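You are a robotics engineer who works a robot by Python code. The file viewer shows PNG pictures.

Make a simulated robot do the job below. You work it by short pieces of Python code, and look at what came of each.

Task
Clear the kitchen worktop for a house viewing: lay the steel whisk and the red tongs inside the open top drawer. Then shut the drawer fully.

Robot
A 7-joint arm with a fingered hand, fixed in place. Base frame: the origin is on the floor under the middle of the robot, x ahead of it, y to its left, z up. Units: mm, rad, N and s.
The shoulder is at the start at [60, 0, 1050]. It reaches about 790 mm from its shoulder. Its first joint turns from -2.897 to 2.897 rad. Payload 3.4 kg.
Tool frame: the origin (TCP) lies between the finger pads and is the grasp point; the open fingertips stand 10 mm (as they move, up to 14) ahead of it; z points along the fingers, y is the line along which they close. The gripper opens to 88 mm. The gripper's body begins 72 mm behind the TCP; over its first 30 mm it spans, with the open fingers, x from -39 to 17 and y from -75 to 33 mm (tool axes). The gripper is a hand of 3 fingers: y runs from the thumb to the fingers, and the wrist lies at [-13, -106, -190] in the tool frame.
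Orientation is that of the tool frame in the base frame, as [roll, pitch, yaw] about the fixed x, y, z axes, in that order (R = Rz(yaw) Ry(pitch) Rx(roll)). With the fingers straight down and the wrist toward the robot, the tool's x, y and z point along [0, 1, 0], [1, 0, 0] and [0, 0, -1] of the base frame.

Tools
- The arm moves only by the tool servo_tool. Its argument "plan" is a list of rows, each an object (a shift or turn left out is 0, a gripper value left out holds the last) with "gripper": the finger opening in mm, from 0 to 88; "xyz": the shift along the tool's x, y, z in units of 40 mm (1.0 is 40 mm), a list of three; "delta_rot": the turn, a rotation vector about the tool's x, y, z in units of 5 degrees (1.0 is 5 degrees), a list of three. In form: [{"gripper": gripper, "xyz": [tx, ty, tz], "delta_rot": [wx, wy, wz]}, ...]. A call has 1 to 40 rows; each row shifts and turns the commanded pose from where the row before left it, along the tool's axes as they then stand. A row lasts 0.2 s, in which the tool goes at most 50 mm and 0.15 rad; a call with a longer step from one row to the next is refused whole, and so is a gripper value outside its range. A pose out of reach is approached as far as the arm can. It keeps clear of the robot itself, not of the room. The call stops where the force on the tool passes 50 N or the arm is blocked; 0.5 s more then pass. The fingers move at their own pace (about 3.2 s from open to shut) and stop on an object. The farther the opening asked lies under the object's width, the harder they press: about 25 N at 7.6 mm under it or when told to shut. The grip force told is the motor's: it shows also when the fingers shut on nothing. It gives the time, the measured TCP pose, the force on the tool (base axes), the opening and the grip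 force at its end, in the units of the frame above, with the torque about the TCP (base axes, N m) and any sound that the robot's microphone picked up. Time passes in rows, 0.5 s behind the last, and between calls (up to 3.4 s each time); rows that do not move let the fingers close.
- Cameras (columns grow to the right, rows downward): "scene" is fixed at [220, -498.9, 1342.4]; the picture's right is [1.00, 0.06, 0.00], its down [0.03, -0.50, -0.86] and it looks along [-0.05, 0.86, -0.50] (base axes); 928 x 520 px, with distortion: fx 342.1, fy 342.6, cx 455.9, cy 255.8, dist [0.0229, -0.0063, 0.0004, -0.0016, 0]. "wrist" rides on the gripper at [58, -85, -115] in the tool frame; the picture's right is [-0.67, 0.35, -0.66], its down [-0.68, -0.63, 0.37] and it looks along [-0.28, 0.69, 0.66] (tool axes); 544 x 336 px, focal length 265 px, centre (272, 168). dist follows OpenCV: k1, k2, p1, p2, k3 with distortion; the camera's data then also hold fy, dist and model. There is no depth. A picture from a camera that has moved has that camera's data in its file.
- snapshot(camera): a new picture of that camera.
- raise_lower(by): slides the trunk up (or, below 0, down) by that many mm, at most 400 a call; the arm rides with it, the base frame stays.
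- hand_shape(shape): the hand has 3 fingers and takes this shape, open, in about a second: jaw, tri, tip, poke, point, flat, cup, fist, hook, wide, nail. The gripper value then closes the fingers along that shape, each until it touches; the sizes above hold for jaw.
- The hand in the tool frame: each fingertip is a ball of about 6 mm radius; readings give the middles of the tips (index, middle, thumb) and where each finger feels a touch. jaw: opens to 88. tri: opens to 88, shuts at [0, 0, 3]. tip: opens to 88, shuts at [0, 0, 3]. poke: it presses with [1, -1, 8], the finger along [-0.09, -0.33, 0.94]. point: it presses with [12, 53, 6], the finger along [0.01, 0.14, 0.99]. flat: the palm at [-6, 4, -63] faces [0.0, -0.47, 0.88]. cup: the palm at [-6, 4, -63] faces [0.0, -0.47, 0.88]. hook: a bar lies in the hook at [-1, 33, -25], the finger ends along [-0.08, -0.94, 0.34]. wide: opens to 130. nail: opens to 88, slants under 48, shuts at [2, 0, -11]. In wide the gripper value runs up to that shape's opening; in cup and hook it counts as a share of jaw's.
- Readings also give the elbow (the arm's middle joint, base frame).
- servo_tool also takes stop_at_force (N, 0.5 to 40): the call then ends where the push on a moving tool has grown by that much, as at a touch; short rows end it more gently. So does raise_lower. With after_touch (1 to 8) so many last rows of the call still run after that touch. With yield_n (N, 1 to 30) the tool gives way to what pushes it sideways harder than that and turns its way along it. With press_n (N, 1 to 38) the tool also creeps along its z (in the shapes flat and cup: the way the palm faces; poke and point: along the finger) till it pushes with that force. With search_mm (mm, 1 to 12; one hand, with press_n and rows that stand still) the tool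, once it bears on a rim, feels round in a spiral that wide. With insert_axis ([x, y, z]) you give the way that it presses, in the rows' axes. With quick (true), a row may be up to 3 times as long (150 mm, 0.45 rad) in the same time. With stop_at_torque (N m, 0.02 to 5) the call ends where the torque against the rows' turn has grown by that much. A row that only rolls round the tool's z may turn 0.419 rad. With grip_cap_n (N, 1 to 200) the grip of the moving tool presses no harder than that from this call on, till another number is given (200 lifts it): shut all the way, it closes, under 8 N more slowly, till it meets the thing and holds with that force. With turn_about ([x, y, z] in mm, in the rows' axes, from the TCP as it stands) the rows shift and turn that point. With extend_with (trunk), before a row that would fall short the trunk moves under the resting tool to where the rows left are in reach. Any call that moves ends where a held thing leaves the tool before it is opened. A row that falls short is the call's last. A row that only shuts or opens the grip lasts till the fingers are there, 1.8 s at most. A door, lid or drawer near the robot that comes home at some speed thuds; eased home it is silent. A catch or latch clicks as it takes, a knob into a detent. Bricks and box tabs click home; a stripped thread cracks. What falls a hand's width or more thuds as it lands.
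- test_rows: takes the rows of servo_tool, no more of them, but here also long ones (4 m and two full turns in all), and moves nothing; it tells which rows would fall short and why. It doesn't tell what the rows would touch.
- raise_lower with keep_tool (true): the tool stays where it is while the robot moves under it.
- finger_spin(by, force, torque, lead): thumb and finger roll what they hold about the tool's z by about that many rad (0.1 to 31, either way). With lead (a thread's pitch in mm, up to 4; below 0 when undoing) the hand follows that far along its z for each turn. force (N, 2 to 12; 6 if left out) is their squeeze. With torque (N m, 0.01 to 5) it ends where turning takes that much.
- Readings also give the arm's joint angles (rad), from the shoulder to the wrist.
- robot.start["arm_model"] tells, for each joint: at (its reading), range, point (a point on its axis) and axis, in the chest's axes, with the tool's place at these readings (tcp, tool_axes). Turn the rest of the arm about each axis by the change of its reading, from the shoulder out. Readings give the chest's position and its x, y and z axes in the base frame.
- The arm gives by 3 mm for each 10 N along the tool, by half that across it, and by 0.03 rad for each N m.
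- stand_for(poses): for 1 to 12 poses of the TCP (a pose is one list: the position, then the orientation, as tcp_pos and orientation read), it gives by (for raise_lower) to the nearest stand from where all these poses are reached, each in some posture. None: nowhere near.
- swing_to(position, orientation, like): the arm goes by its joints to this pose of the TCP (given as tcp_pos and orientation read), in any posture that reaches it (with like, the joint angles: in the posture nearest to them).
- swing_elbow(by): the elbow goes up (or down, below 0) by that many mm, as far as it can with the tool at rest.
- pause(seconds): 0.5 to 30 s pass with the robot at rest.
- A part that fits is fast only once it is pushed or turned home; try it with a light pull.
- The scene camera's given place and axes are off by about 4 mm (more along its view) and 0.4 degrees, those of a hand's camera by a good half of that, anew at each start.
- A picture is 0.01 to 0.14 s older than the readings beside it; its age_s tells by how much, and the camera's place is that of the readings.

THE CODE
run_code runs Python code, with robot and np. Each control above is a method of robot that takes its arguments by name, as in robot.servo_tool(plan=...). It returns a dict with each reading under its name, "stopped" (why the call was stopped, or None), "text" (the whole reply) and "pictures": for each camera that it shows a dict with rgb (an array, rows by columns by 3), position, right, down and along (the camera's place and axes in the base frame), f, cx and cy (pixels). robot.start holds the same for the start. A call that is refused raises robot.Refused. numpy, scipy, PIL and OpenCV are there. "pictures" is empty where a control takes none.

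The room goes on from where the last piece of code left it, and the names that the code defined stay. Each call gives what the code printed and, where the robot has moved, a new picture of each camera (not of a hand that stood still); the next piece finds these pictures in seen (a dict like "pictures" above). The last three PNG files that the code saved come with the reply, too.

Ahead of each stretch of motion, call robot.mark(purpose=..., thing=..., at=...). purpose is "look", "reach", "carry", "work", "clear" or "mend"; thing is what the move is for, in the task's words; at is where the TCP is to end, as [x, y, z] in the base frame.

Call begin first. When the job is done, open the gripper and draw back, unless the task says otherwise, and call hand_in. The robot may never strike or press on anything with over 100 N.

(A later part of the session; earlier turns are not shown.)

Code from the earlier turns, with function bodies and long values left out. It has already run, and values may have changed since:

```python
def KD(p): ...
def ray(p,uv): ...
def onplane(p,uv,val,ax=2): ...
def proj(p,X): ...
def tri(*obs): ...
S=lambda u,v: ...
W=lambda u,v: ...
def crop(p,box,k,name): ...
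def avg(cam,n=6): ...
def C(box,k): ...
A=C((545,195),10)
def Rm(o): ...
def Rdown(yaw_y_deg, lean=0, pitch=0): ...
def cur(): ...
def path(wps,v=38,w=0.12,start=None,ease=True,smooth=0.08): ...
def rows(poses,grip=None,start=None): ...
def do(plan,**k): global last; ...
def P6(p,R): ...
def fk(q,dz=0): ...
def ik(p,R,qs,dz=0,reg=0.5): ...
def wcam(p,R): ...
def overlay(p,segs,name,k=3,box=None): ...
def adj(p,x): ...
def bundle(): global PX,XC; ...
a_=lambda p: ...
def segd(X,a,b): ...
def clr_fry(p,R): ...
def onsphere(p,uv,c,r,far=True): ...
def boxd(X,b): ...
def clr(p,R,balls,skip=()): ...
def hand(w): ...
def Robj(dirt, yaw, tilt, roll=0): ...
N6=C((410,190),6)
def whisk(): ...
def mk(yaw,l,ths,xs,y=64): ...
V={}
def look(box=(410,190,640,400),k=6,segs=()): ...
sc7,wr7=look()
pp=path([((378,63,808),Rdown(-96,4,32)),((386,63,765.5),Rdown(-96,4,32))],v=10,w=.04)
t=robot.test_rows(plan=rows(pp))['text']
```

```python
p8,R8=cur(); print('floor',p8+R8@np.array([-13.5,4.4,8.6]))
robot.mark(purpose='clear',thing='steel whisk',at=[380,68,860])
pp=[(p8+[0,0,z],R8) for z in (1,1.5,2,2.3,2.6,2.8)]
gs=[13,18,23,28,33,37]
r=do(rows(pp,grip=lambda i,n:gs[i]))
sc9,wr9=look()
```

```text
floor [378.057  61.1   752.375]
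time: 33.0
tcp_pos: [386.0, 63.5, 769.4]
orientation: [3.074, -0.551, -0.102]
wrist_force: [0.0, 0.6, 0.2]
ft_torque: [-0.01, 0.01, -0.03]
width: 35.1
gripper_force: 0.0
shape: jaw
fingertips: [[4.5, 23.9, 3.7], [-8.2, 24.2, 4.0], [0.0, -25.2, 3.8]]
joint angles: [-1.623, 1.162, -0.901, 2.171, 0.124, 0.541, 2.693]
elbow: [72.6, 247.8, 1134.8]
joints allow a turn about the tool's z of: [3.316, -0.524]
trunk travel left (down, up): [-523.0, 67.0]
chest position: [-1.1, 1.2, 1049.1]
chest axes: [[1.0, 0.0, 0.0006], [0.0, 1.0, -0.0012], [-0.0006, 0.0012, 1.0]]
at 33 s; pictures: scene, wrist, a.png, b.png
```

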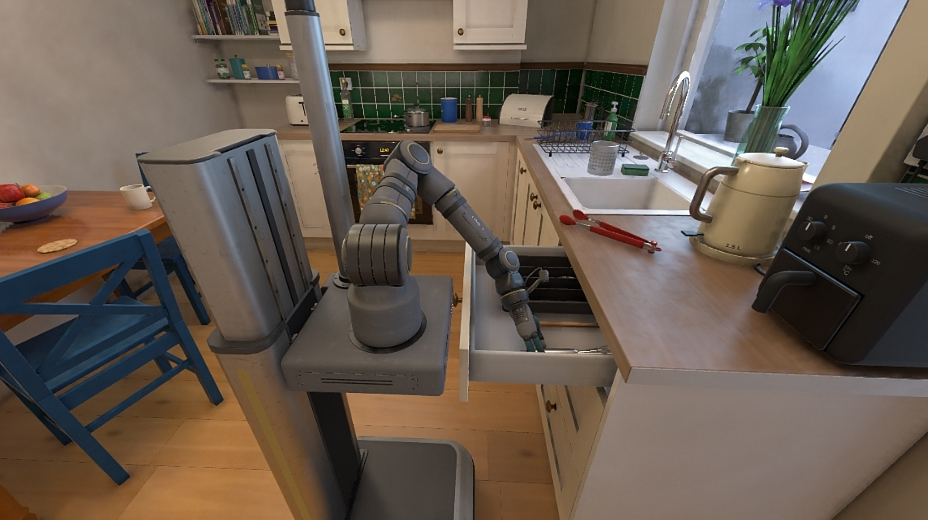

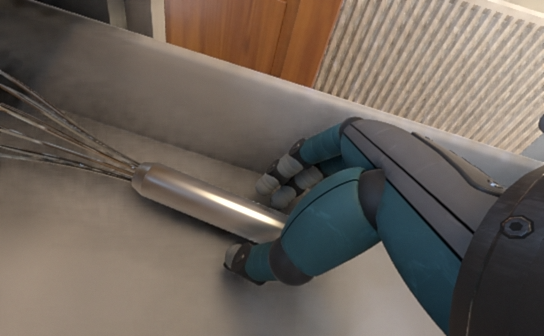

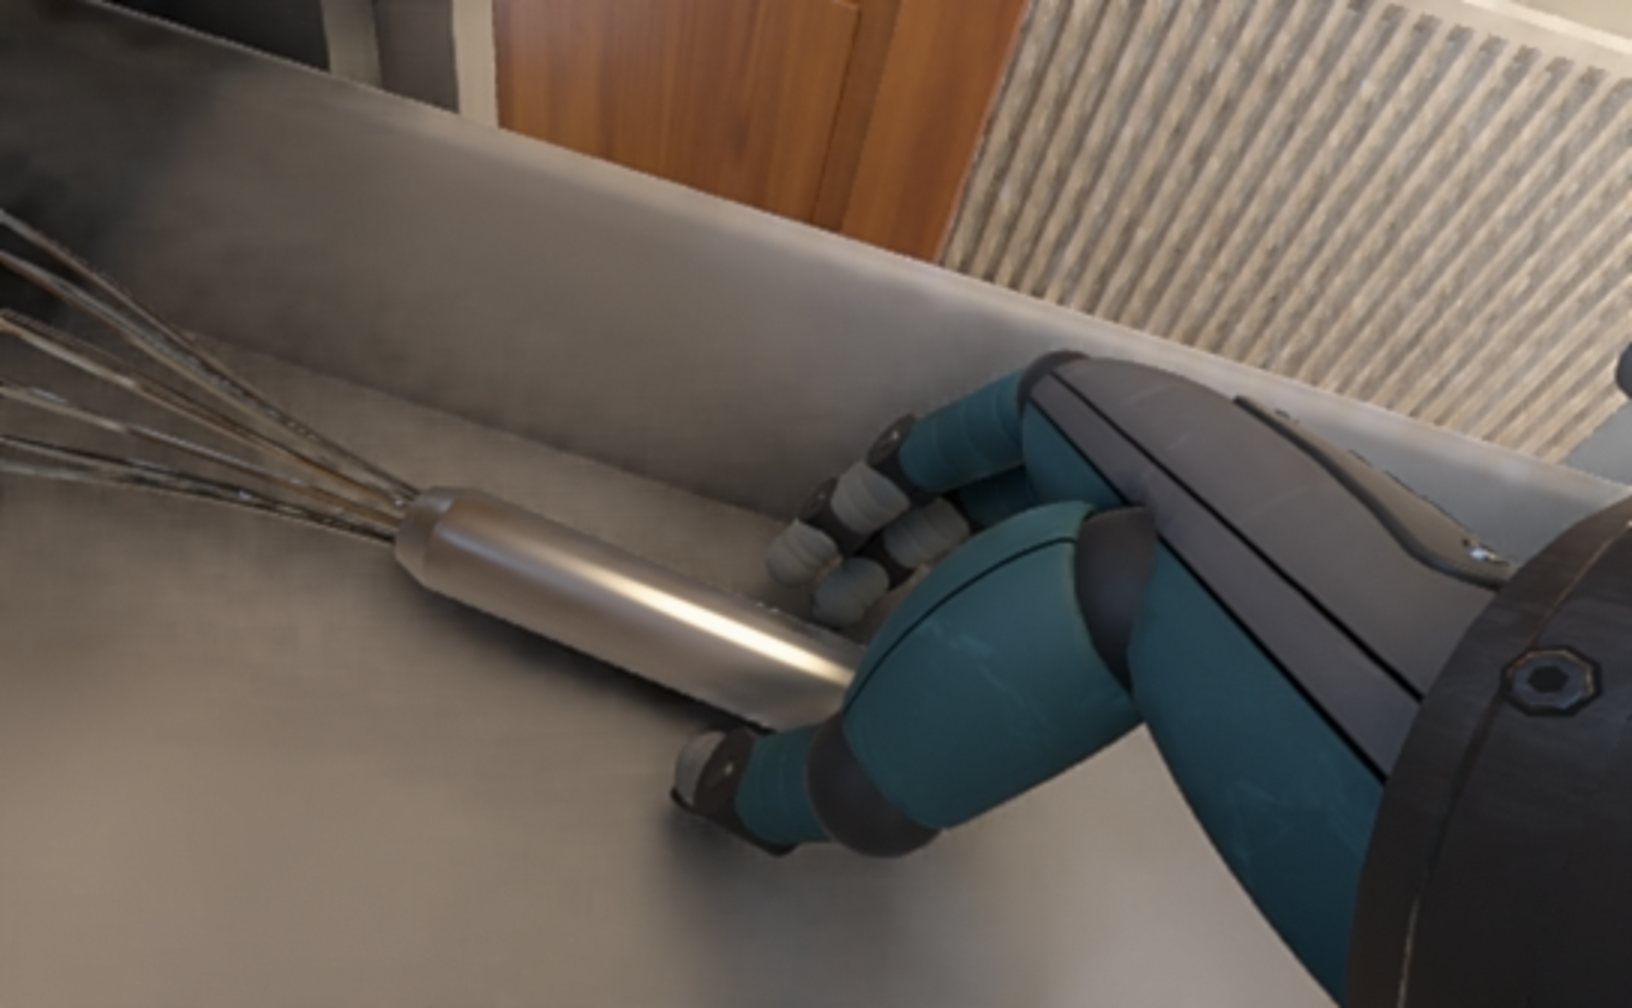

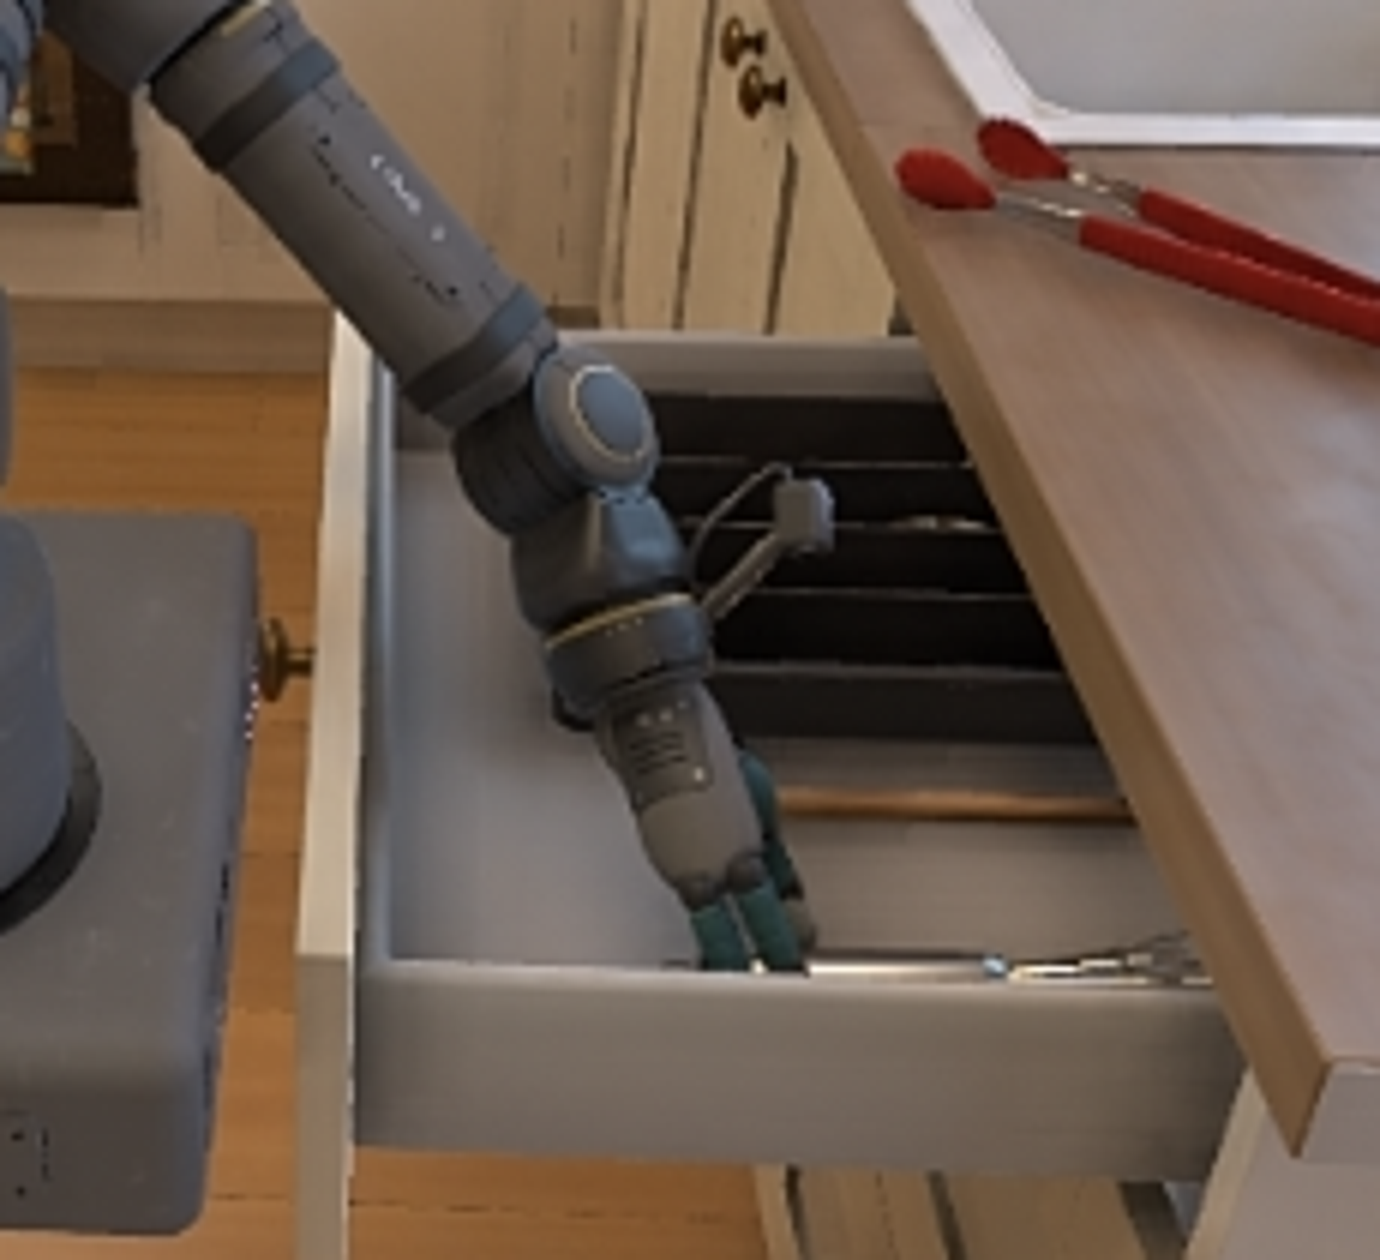

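```python
s_=a_(sc9)
hinge=(onplane(s_,A(1092,475),940)+onplane(s_,A(1060,570),912))/2; print('hinge',hinge,onplane(s_,A(1165,548),926))
tm=(PX['tipn']+PX['tipf'])/2; rm=(PX['redn']+PX['redf'])/2
u=(tm-hinge); u[2]=0; print(np.linalg.norm(u)); u/=np.linalg.norm(u); yawT=np.degrees(np.arctan2(u[1],u[0]))-90
pT=hinge+u*120; pT[2]=927; RT=Rdown(yawT,0,-8); print(pT,yawT)
p9,R9=cur()
up=path([((382,66,815),Rdown(-96,4,30)),((378,80,880),Rdown(-84,4,24)),((405,170,985),Rdown(-35,3,10)),((500,290,1020),Rdown(20,1,-3)),(pT-RT[:,2]*70-RT[:,1]*18,RT)],v=36,w=.125)
print(len(up),min(clr(p,R,hand(37 if p[2]<870 else 70),skip=('floor',)) for p,R in up))
pl=rows(up,grip=lambda i,n:None if up[i][0][2]<870 else 70)
t=robot.test_rows(plan=rows(up+[(pT,RT)]))['text']; print(t)
```

```text
hinge [674.215 280.918 926.   ] [690.369 268.675 926.   ]
260.6517466145079
[595.592 371.574 927.   ] 40.93414850844417
25 (6.1, 'nwall', 8)
would fall short: row 22, 23, 24, 25, 26 (row 22: joint 1 at its end (1 is at the shoulder); short by 22.0 mm and 0.07 rad; another posture of the arm reaches the last pose; with extend_with the robot looks for a place from which the rows are in reach)
fingertips at the last pose, as now bent (base frame): [[610.0, 391.0, 923.0], [619.0, 380.0, 925.0], [576.0, 355.0, 925.0]]
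at 33 s; pictures: scene, wrist
```

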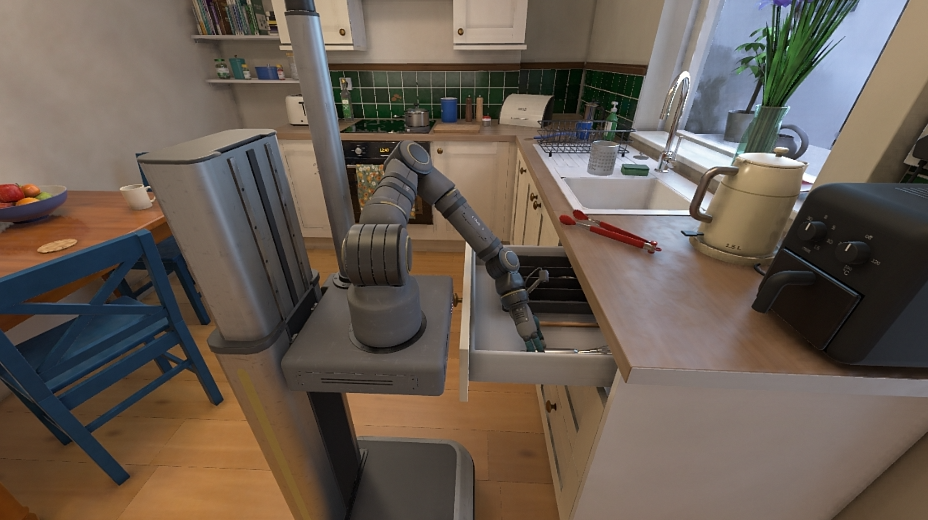

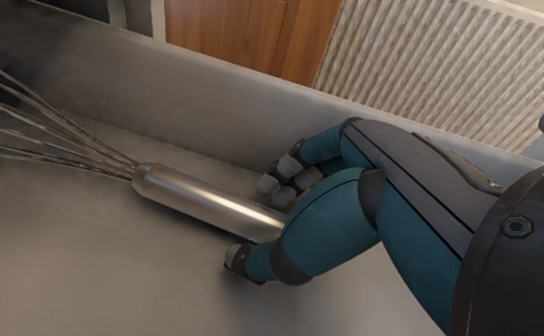

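```python
hov=(pT-RT[:,2]*70-RT[:,1]*18,RT)
b0=[((384,66,815),Rdown(-96,4,29)),((388,78,880),Rdown(-92,4,20))]
cands={'a':b0+[((450,150,985),Rdown(-65,3,5)),((545,280,1020),Rdown(-5,1,-4)),hov],
'b':b0+[((440,130,975),Rdown(-60,3,8)),((540,230,1015),Rdown(-10,1,0)),hov],
'c':b0+[((430,190,980),Rdown(-70,3,8)),((520,320,1020),Rdown(-15,1,-3)),hov],
'd':b0+[((445,150,980),Rdown(-50,3,8)),((535,275,1018),Rdown(8,1,-3)),hov]}
place=[(pT+[-8,-8,50],RT),(np.array([440,220,1000.]),Rdown(70,0,-8)),(np.array([325,124,950.]),Rdown(90,0,5)),(np.array([328,122,872.]),Rdown(90,0,8)),(np.array([388,122,830.]),Rdown(90,0,4)),(np.array([390,122,769.]),Rdown(90,0,-8))]
U={}
for k,wp in cands.items():
    U[k]=path(wp,v=36,w=.125)
    print(k,len(U[k]),min(clr(p,R,hand(70)) for p,R in U[k] if p[2]>870),robot.test_rows(plan=rows(U[k]+[(pT,RT)]+place))['text'].split('\n')[0])
```

```text
a 25 (49.5, 'nwall', 6) every row is in reach
b 25 (49.3, 'nwall', 6) every row is in reach
c 26 (48.8, 'nwall', 6) every row is in reach
d 25 (49.4, 'nwall', 6) every row is in reach
at 33 s; pictures: scene, wrist
```

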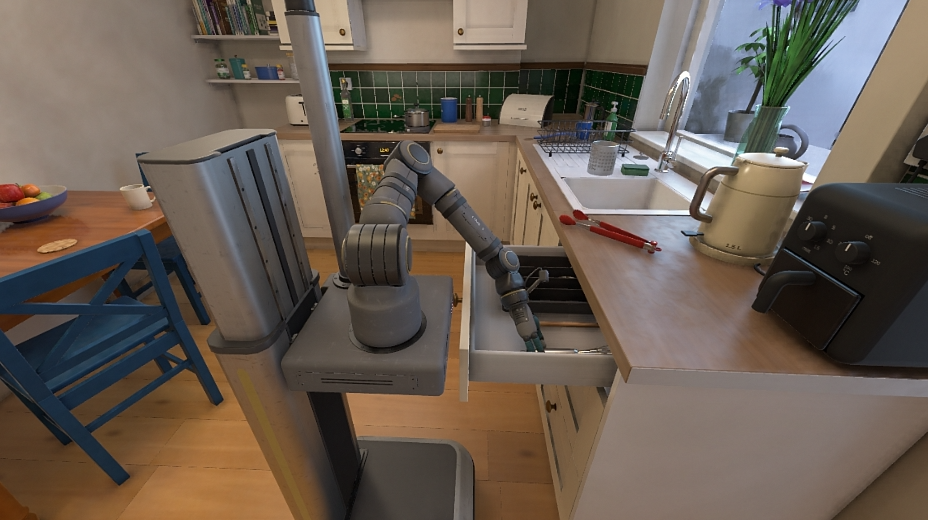

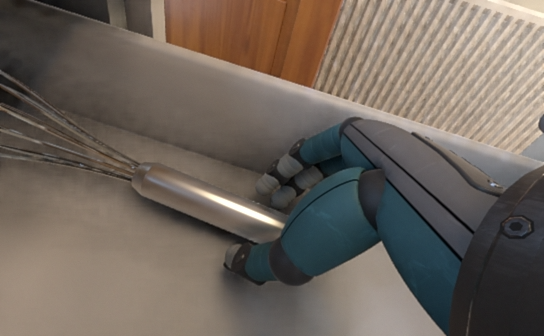

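```python
r=do(rows(path([((384,65,810),Rdown(-96,4,29)),((386,72,860),Rdown(-94,4,23))],v=30)))
robot.mark(purpose='reach',thing='red tongs',at=pT.round().tolist())
pp=path([((400,92,912),Rdown(-86,4,16))]+cands['a'][2:],v=38,w=.13)
t=robot.test_rows(plan=rows(pp+[(pT,RT)]+place))['text']; print(t,min(clr(p,R,hand(70)) for p,R in pp))
if t.startswith('every'):
    r=do(rows(pp,grip=70))
    segs=[([PX['tipn'],PX['redn'],hinge,PX['redf'],PX['tipf']],'yellow'),([pT],'cyan')]
    sc10,wr10=look((440,130,720,400),5,segs)
```

```text
time: 34.6
tcp_pos: [384.1, 72.9, 858.2]
orientation: [3.078, -0.402, -0.074]
wrist_force: [0.3, 0.2, -0.4]
ft_torque: [-0.01, 0.02, 0.03]
width: 34.9
gripper_force: 0.1
shape: jaw
fingertips: [[4.5, 23.9, 3.7], [-8.2, 24.2, 4.0], [0.0, -25.2, 3.8]]
joint angles: [-1.709, 0.84, -1.14, 2.217, -0.024, 0.763, 2.447]
elbow: [61.2, 205.8, 1211.7]
joints allow a turn about the tool's z of: [2.094, -0.698]
trunk travel left (down, up): [-523.0, 67.0]
chest position: [-1.1, 1.1, 1049.1]
chest axes: [[1.0, 0.0, 0.0006], [0.0, 1.0, -0.0011], [-0.0006, 0.0011, 1.0]]
every row is in reach
fingertips at the last pose, as now bent (base frame): [[387.0, 145.0, 765.0], [401.0, 145.0, 767.0], [392.0, 96.0, 767.0]] (45.0, 'nwall', 6)
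time: 40.2
tcp_pos: [576.0, 367.0, 996.9]
orientation: [-3.138, 0.146, 2.288]
wrist_force: [0.0, 0.1, 0.6]
ft_torque: [0.01, 0.01, -0.03]
width: 72.3
gripper_force: 0.1
shape: jaw
fingertips: [[5.4, 41.1, 4.2], [-8.7, 40.8, 4.3], [-1.1, -42.1, 2.7]]
joint angles: [-0.71, 0.831, -0.175, 0.901, 0.087, 0.764, -0.171]
elbow: [226.4, 137.2, 1198.2]
joints allow a turn about the tool's z of: [0.873, -0.524]
trunk travel left (down, up): [-523.0, 67.0]
chest position: [-0.6, 0.8, 1048.8]
chest axes: [[1.0, 0.0, 0.0001], [0.0, 1.0, -0.0011], [-0.0001, 0.0011, 1.0]]
at 40 s; pictures: scene, wrist, a.png, b.png
```

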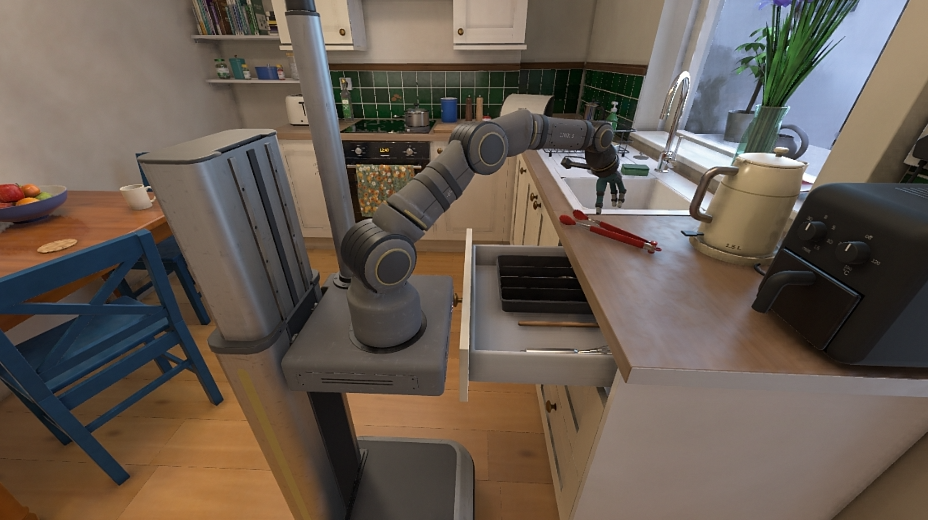

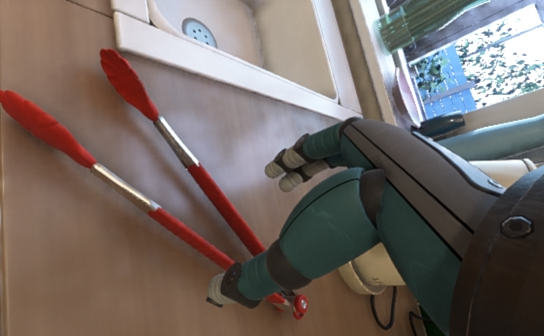

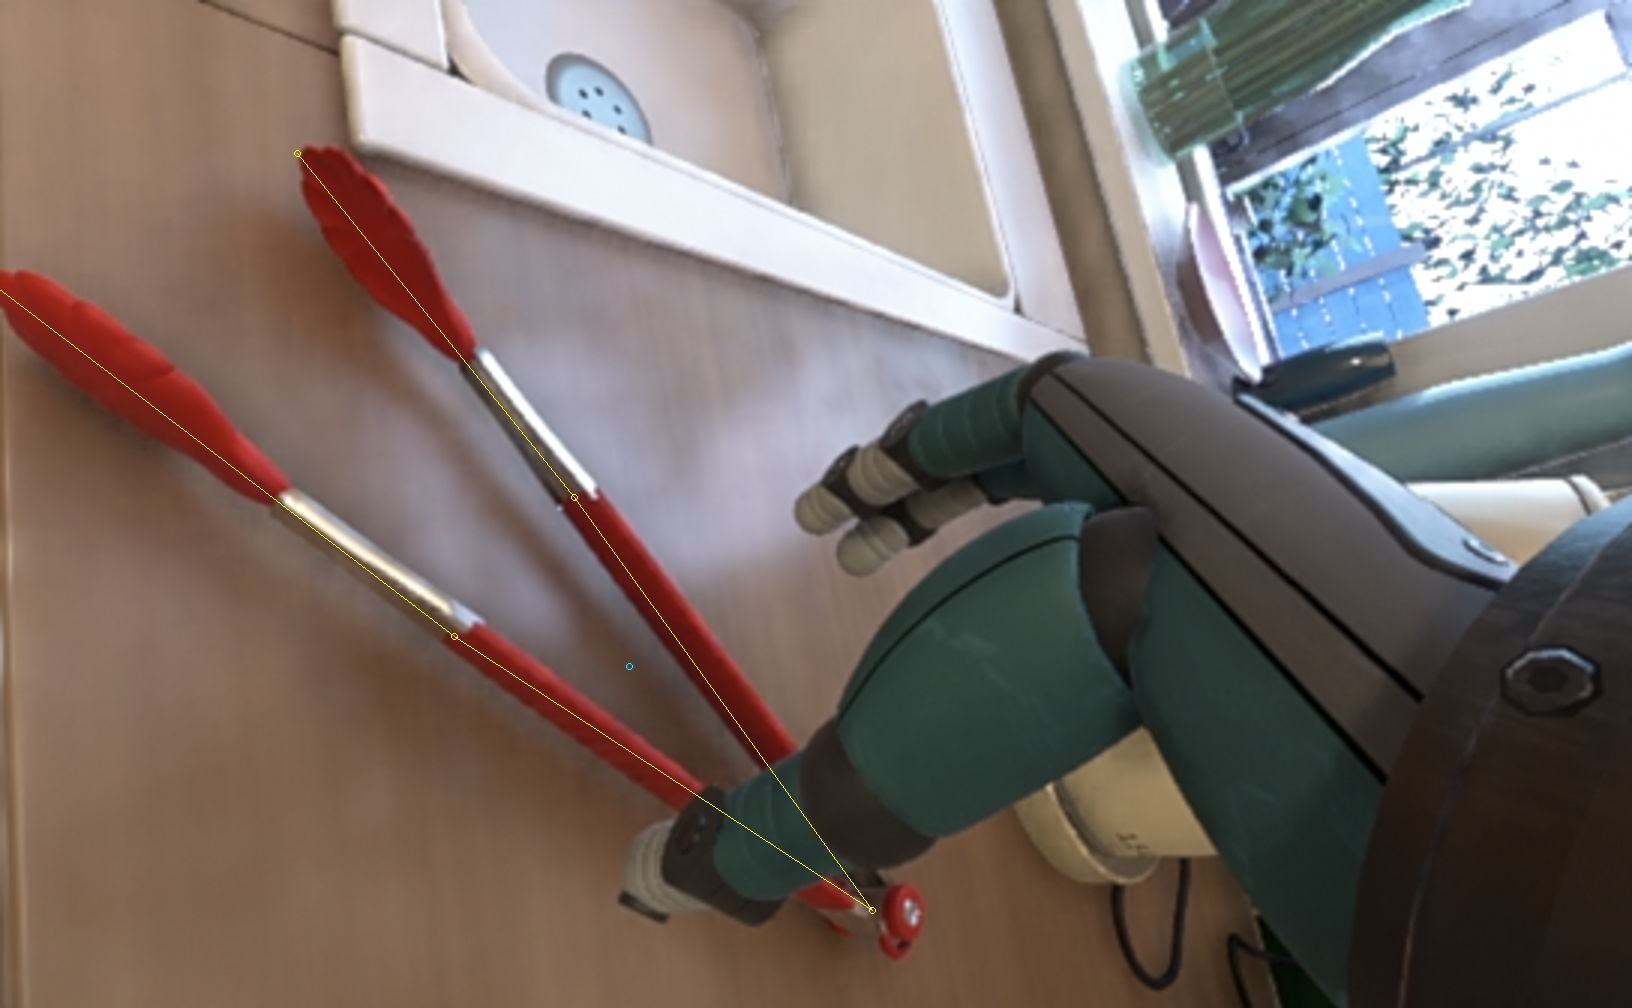

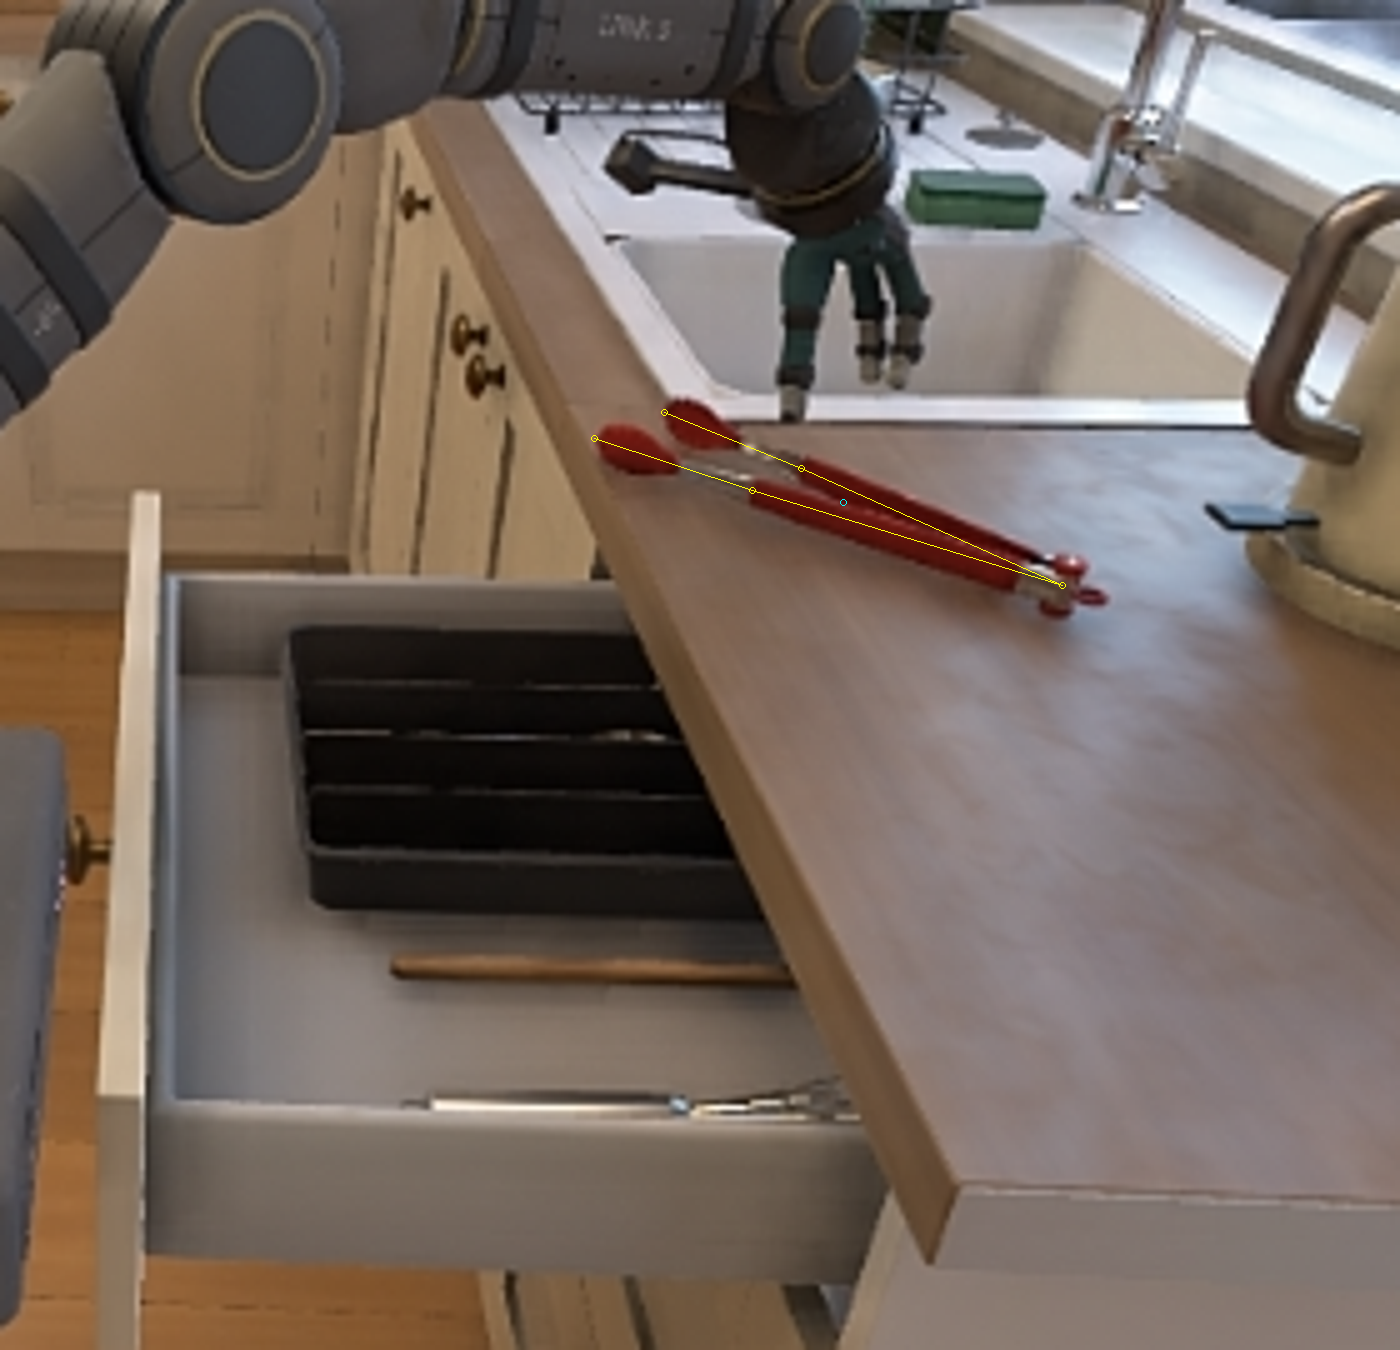

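```python
w_=a_(wr10); s_=a_(sc10)
rn,e1=tri((s_,A(452,335)),(w_,W(468,636))); rf,e2=tri((s_,A(552,290)),(w_,W(580,500))); ht,e3=tri((s_,A(1092,475)),(w_,W(905,912)))
print(rn,e1,rf,e2,ht,e3)
rn=onplane(w_,W(470,638),926); rf=onplane(w_,W(581,501),926); n2=onplane(w_,W(690,797),926); f2=onplane(w_,W(775,757),926); hg=onplane(w_,W(905,912),941)
print(rn,rf,n2,f2,hg)
mid=(rn+rf)/2; u=mid-hg; u[2]=0; Ls=np.linalg.norm(u); u/=Ls; yawT=np.degrees(np.arctan2(u[1],u[0]))-90
pT2=hg+u*126; pT2[2]=928; print(Ls,pT2,yawT)
if np.linalg.norm(pT2-pT)<12:
    pT=pT2; RT=Rdown(yawT-2,0,-6)
    r=do(rows(path([(pT-RT[:,2]*38,RT),(pT,RT)],v=16)))
    if r['stopped'] is None and abs(r['wrist_force'][2])<3:
        r=do([{'gripper':30},{'gripper':30}],grip_cap_n=18)
    sc11,wr11=look((530,150,700,290),8)
```

```text
[551.439 385.124 926.686] [2.0, 2.0] [587.727 417.331 926.091] [0.9, 0.9] [674.317 281.183 939.26 ] [0.3, 0.3]
[554.348 384.519 926.   ] [589.198 417.155 926.   ] [608.957 334.338 926.   ] [643.54 336.76 926.  ] [671.627 282.204 941.   ]
155.06301586089518 [590.489 378.602 928.   ] 40.08756454955582
time: 41.9
tcp_pos: [590.9, 378.5, 927.9]
orientation: [-3.141, 0.103, 2.233]
wrist_force: [0.1, 1.2, 0.1]
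ft_torque: [-0.01, 0.0, -0.03]
width: 72.3
gripper_force: 0.1
shape: jaw
fingertips: [[5.4, 41.1, 4.2], [-8.7, 40.8, 4.3], [-1.1, -42.1, 2.7]]
joint angles: [-0.696, 0.995, -0.168, 0.836, 0.105, 0.67, -0.106]
elbow: [244.6, 148.5, 1165.3]
joints allow a turn about the tool's z of: [0.698, -0.524]
trunk travel left (down, up): [-523.0, 67.0]
chest position: [-0.5, 0.9, 1048.8]
chest axes: [[1.0, 0.0, 0.0], [0.0, 1.0, -0.0012], [0.0, 0.0012, 1.0]]
time: 43.7
tcp_pos: [591.3, 378.6, 927.5]
orientation: [-3.141, 0.105, 2.233]
wrist_force: [0.0, -0.2, 0.5]
mean force: [0.12, -0.18, 0.15]
ft_torque: [0.01, -0.02, 0.01]
width: 20.9
gripper_force: 3.0
shape: jaw
fingertips: [[5.2, 14.2, 3.5], [-9.3, 14.6, 3.3], [0.2, -18.4, 2.3]]
touch: [[4.9, 9.8, 3.0], [-9.7, 9.9, 3.1], [0.3, -13.2, 2.4]]
joint angles: [-0.696, 0.995, -0.168, 0.836, 0.105, 0.668, -0.106]
elbow: [244.6, 148.5, 1165.3]
joints allow a turn about the tool's z of: [0.698, -0.524]
trunk travel left (down, up): [-523.0, 67.0]
chest position: [-0.4, 0.9, 1048.8]
chest axes: [[1.0, 0.0, -0.0001], [0.0, 1.0, -0.0013], [0.0001, 0.0013, 1.0]]
at 44 s; pictures: scene, wrist, a.png, b.png
```

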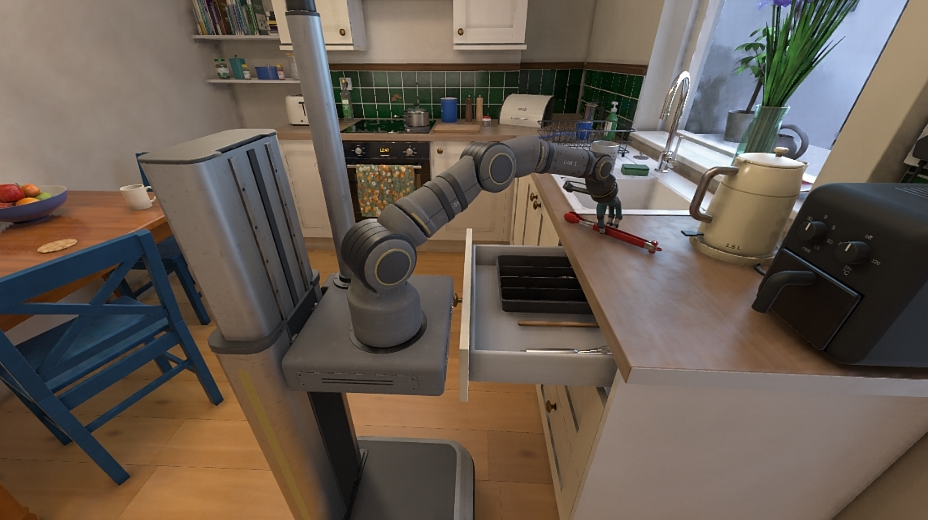

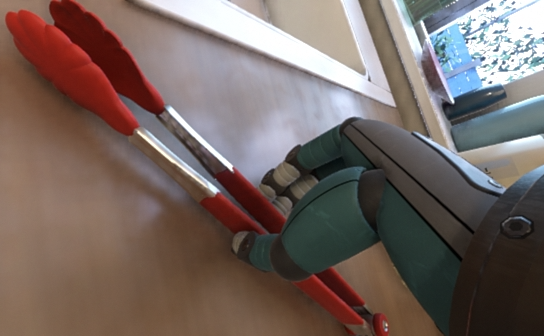

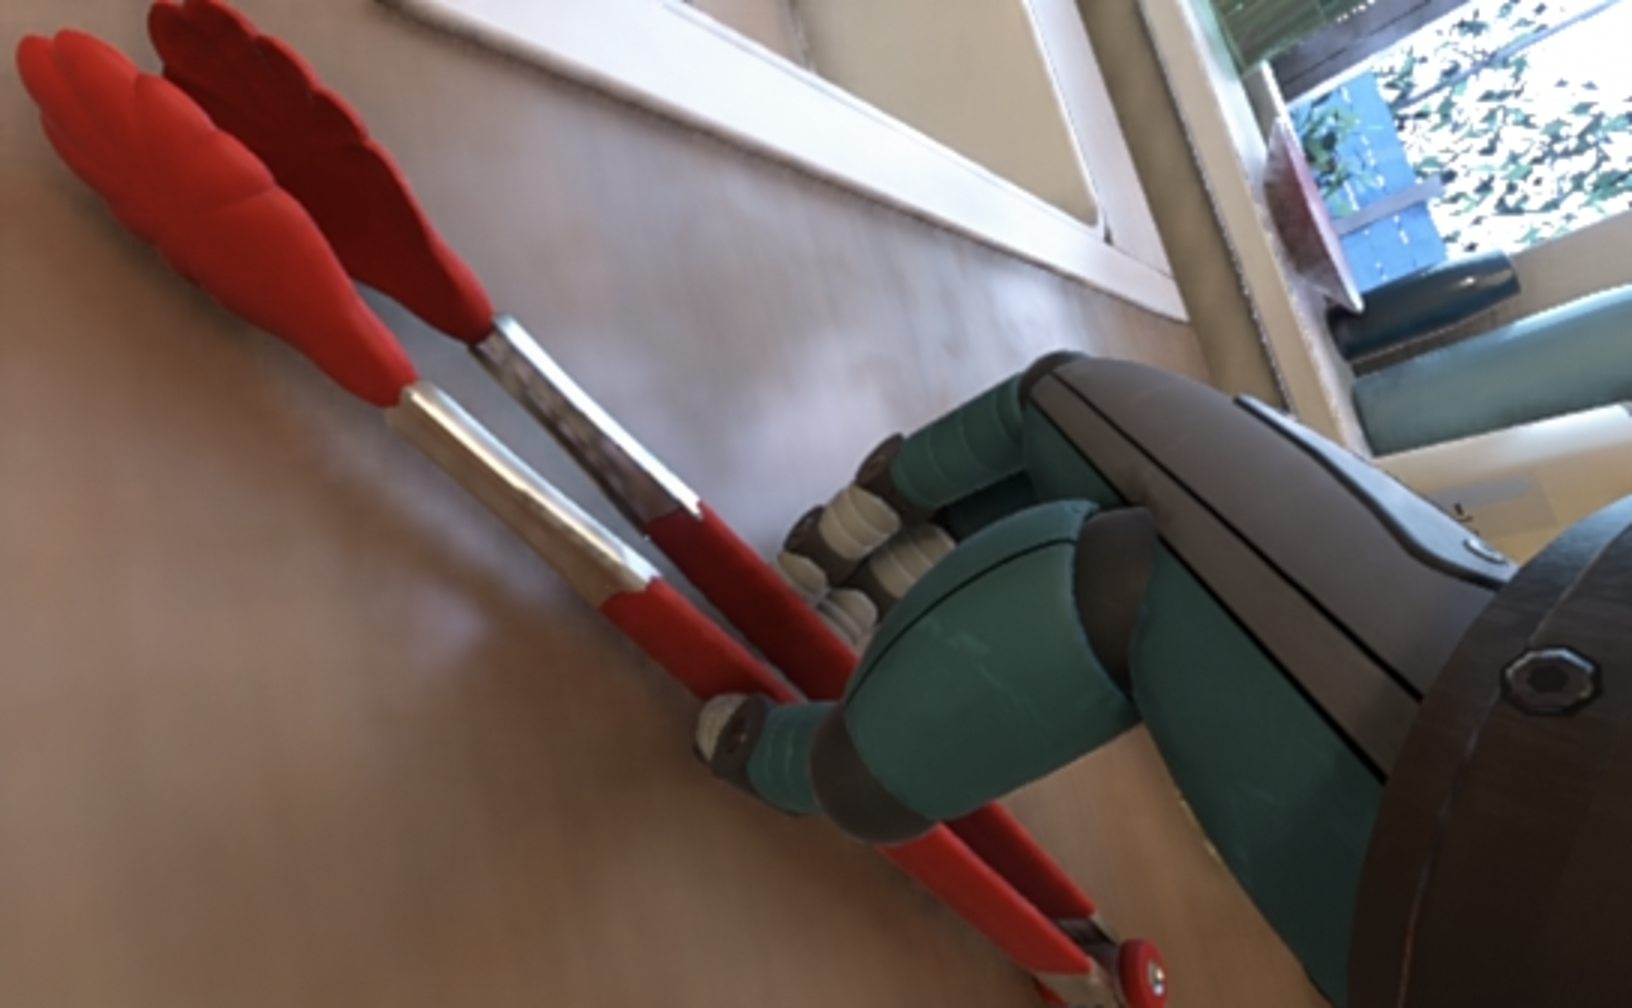

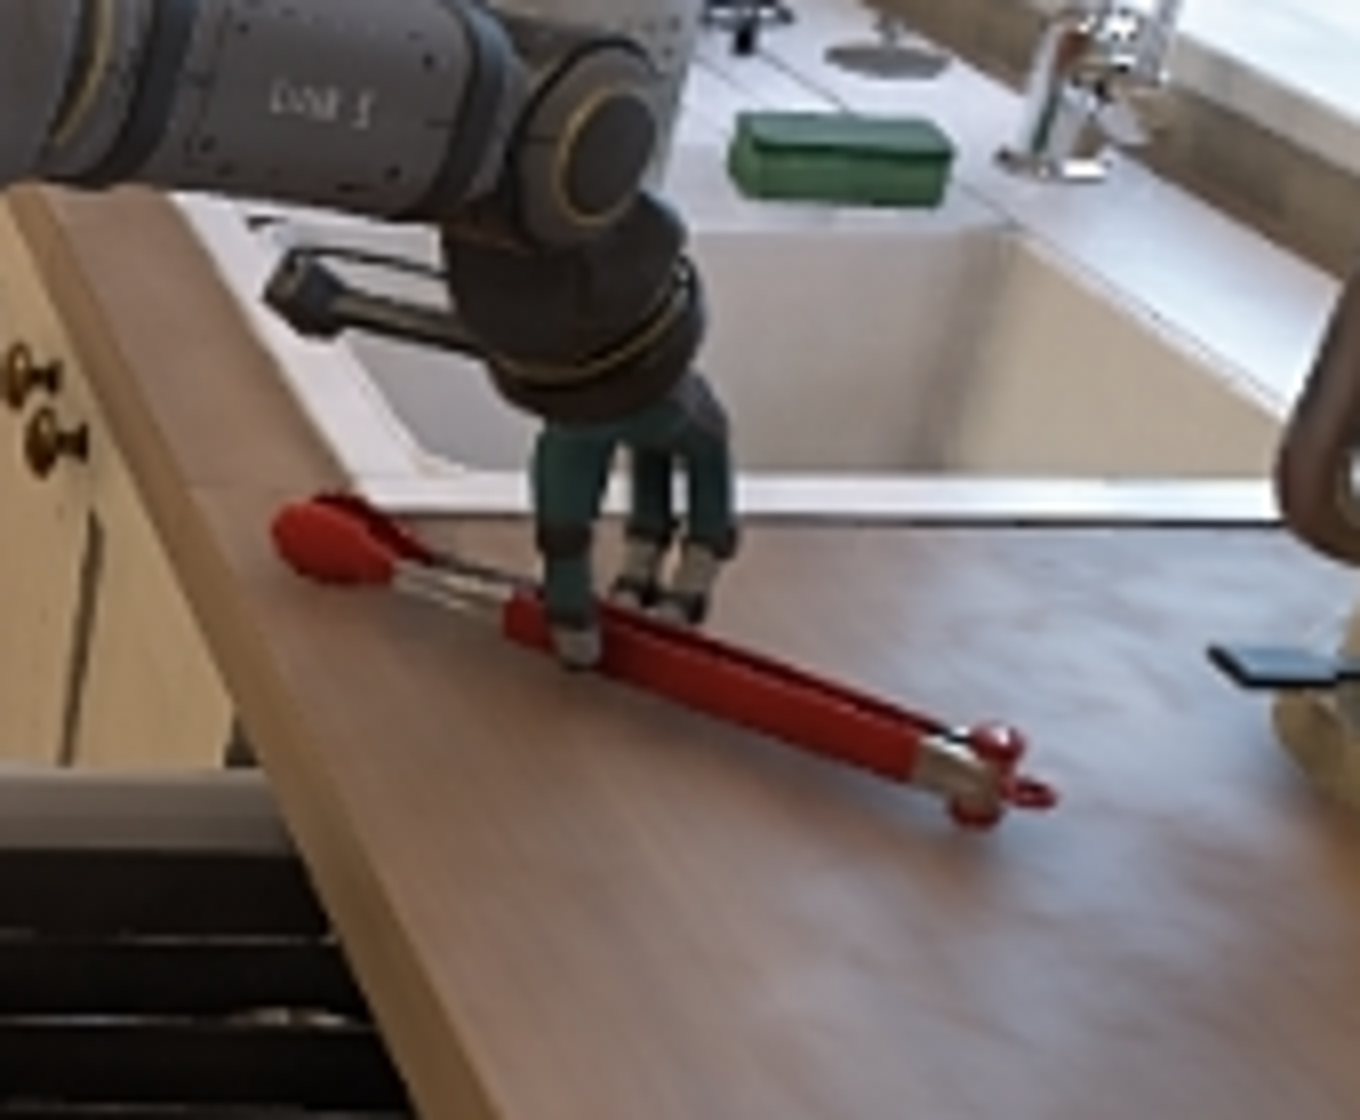

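```python
r=do([{'gripper':0},{'gripper':0}],grip_cap_n=15)
sc12,wr12=look((530,150,700,290),8)
```

```text
time: 44.7
tcp_pos: [591.3, 378.6, 927.5]
orientation: [-3.141, 0.105, 2.233]
wrist_force: [0.4, 0.2, 0.3]
mean force: [0.03, -0.02, 0.01]
ft_torque: [-0.01, -0.04, -0.02]
width: 15.2
gripper_force: 10.3
shape: jaw
fingertips: [[5.2, 8.6, 1.7], [-9.0, 9.1, 1.6], [0.3, -11.2, 1.4]]
touch: [[5.3, 4.8, 2.5], [-8.8, 5.6, 2.5], [-0.1, -7.3, 1.1]]
joint angles: [-0.696, 0.995, -0.168, 0.836, 0.105, 0.668, -0.106]
elbow: [244.6, 148.5, 1165.3]
joints allow a turn about the tool's z of: [0.698, -0.524]
trunk travel left (down, up): [-523.0, 67.0]
chest position: [-0.4, 0.9, 1048.8]
chest axes: [[1.0, 0.0, -0.0001], [0.0, 1.0, -0.0013], [0.0001, 0.0013, 1.0]]
at 45 s; pictures: scene, wrist, a.png, b.png
```

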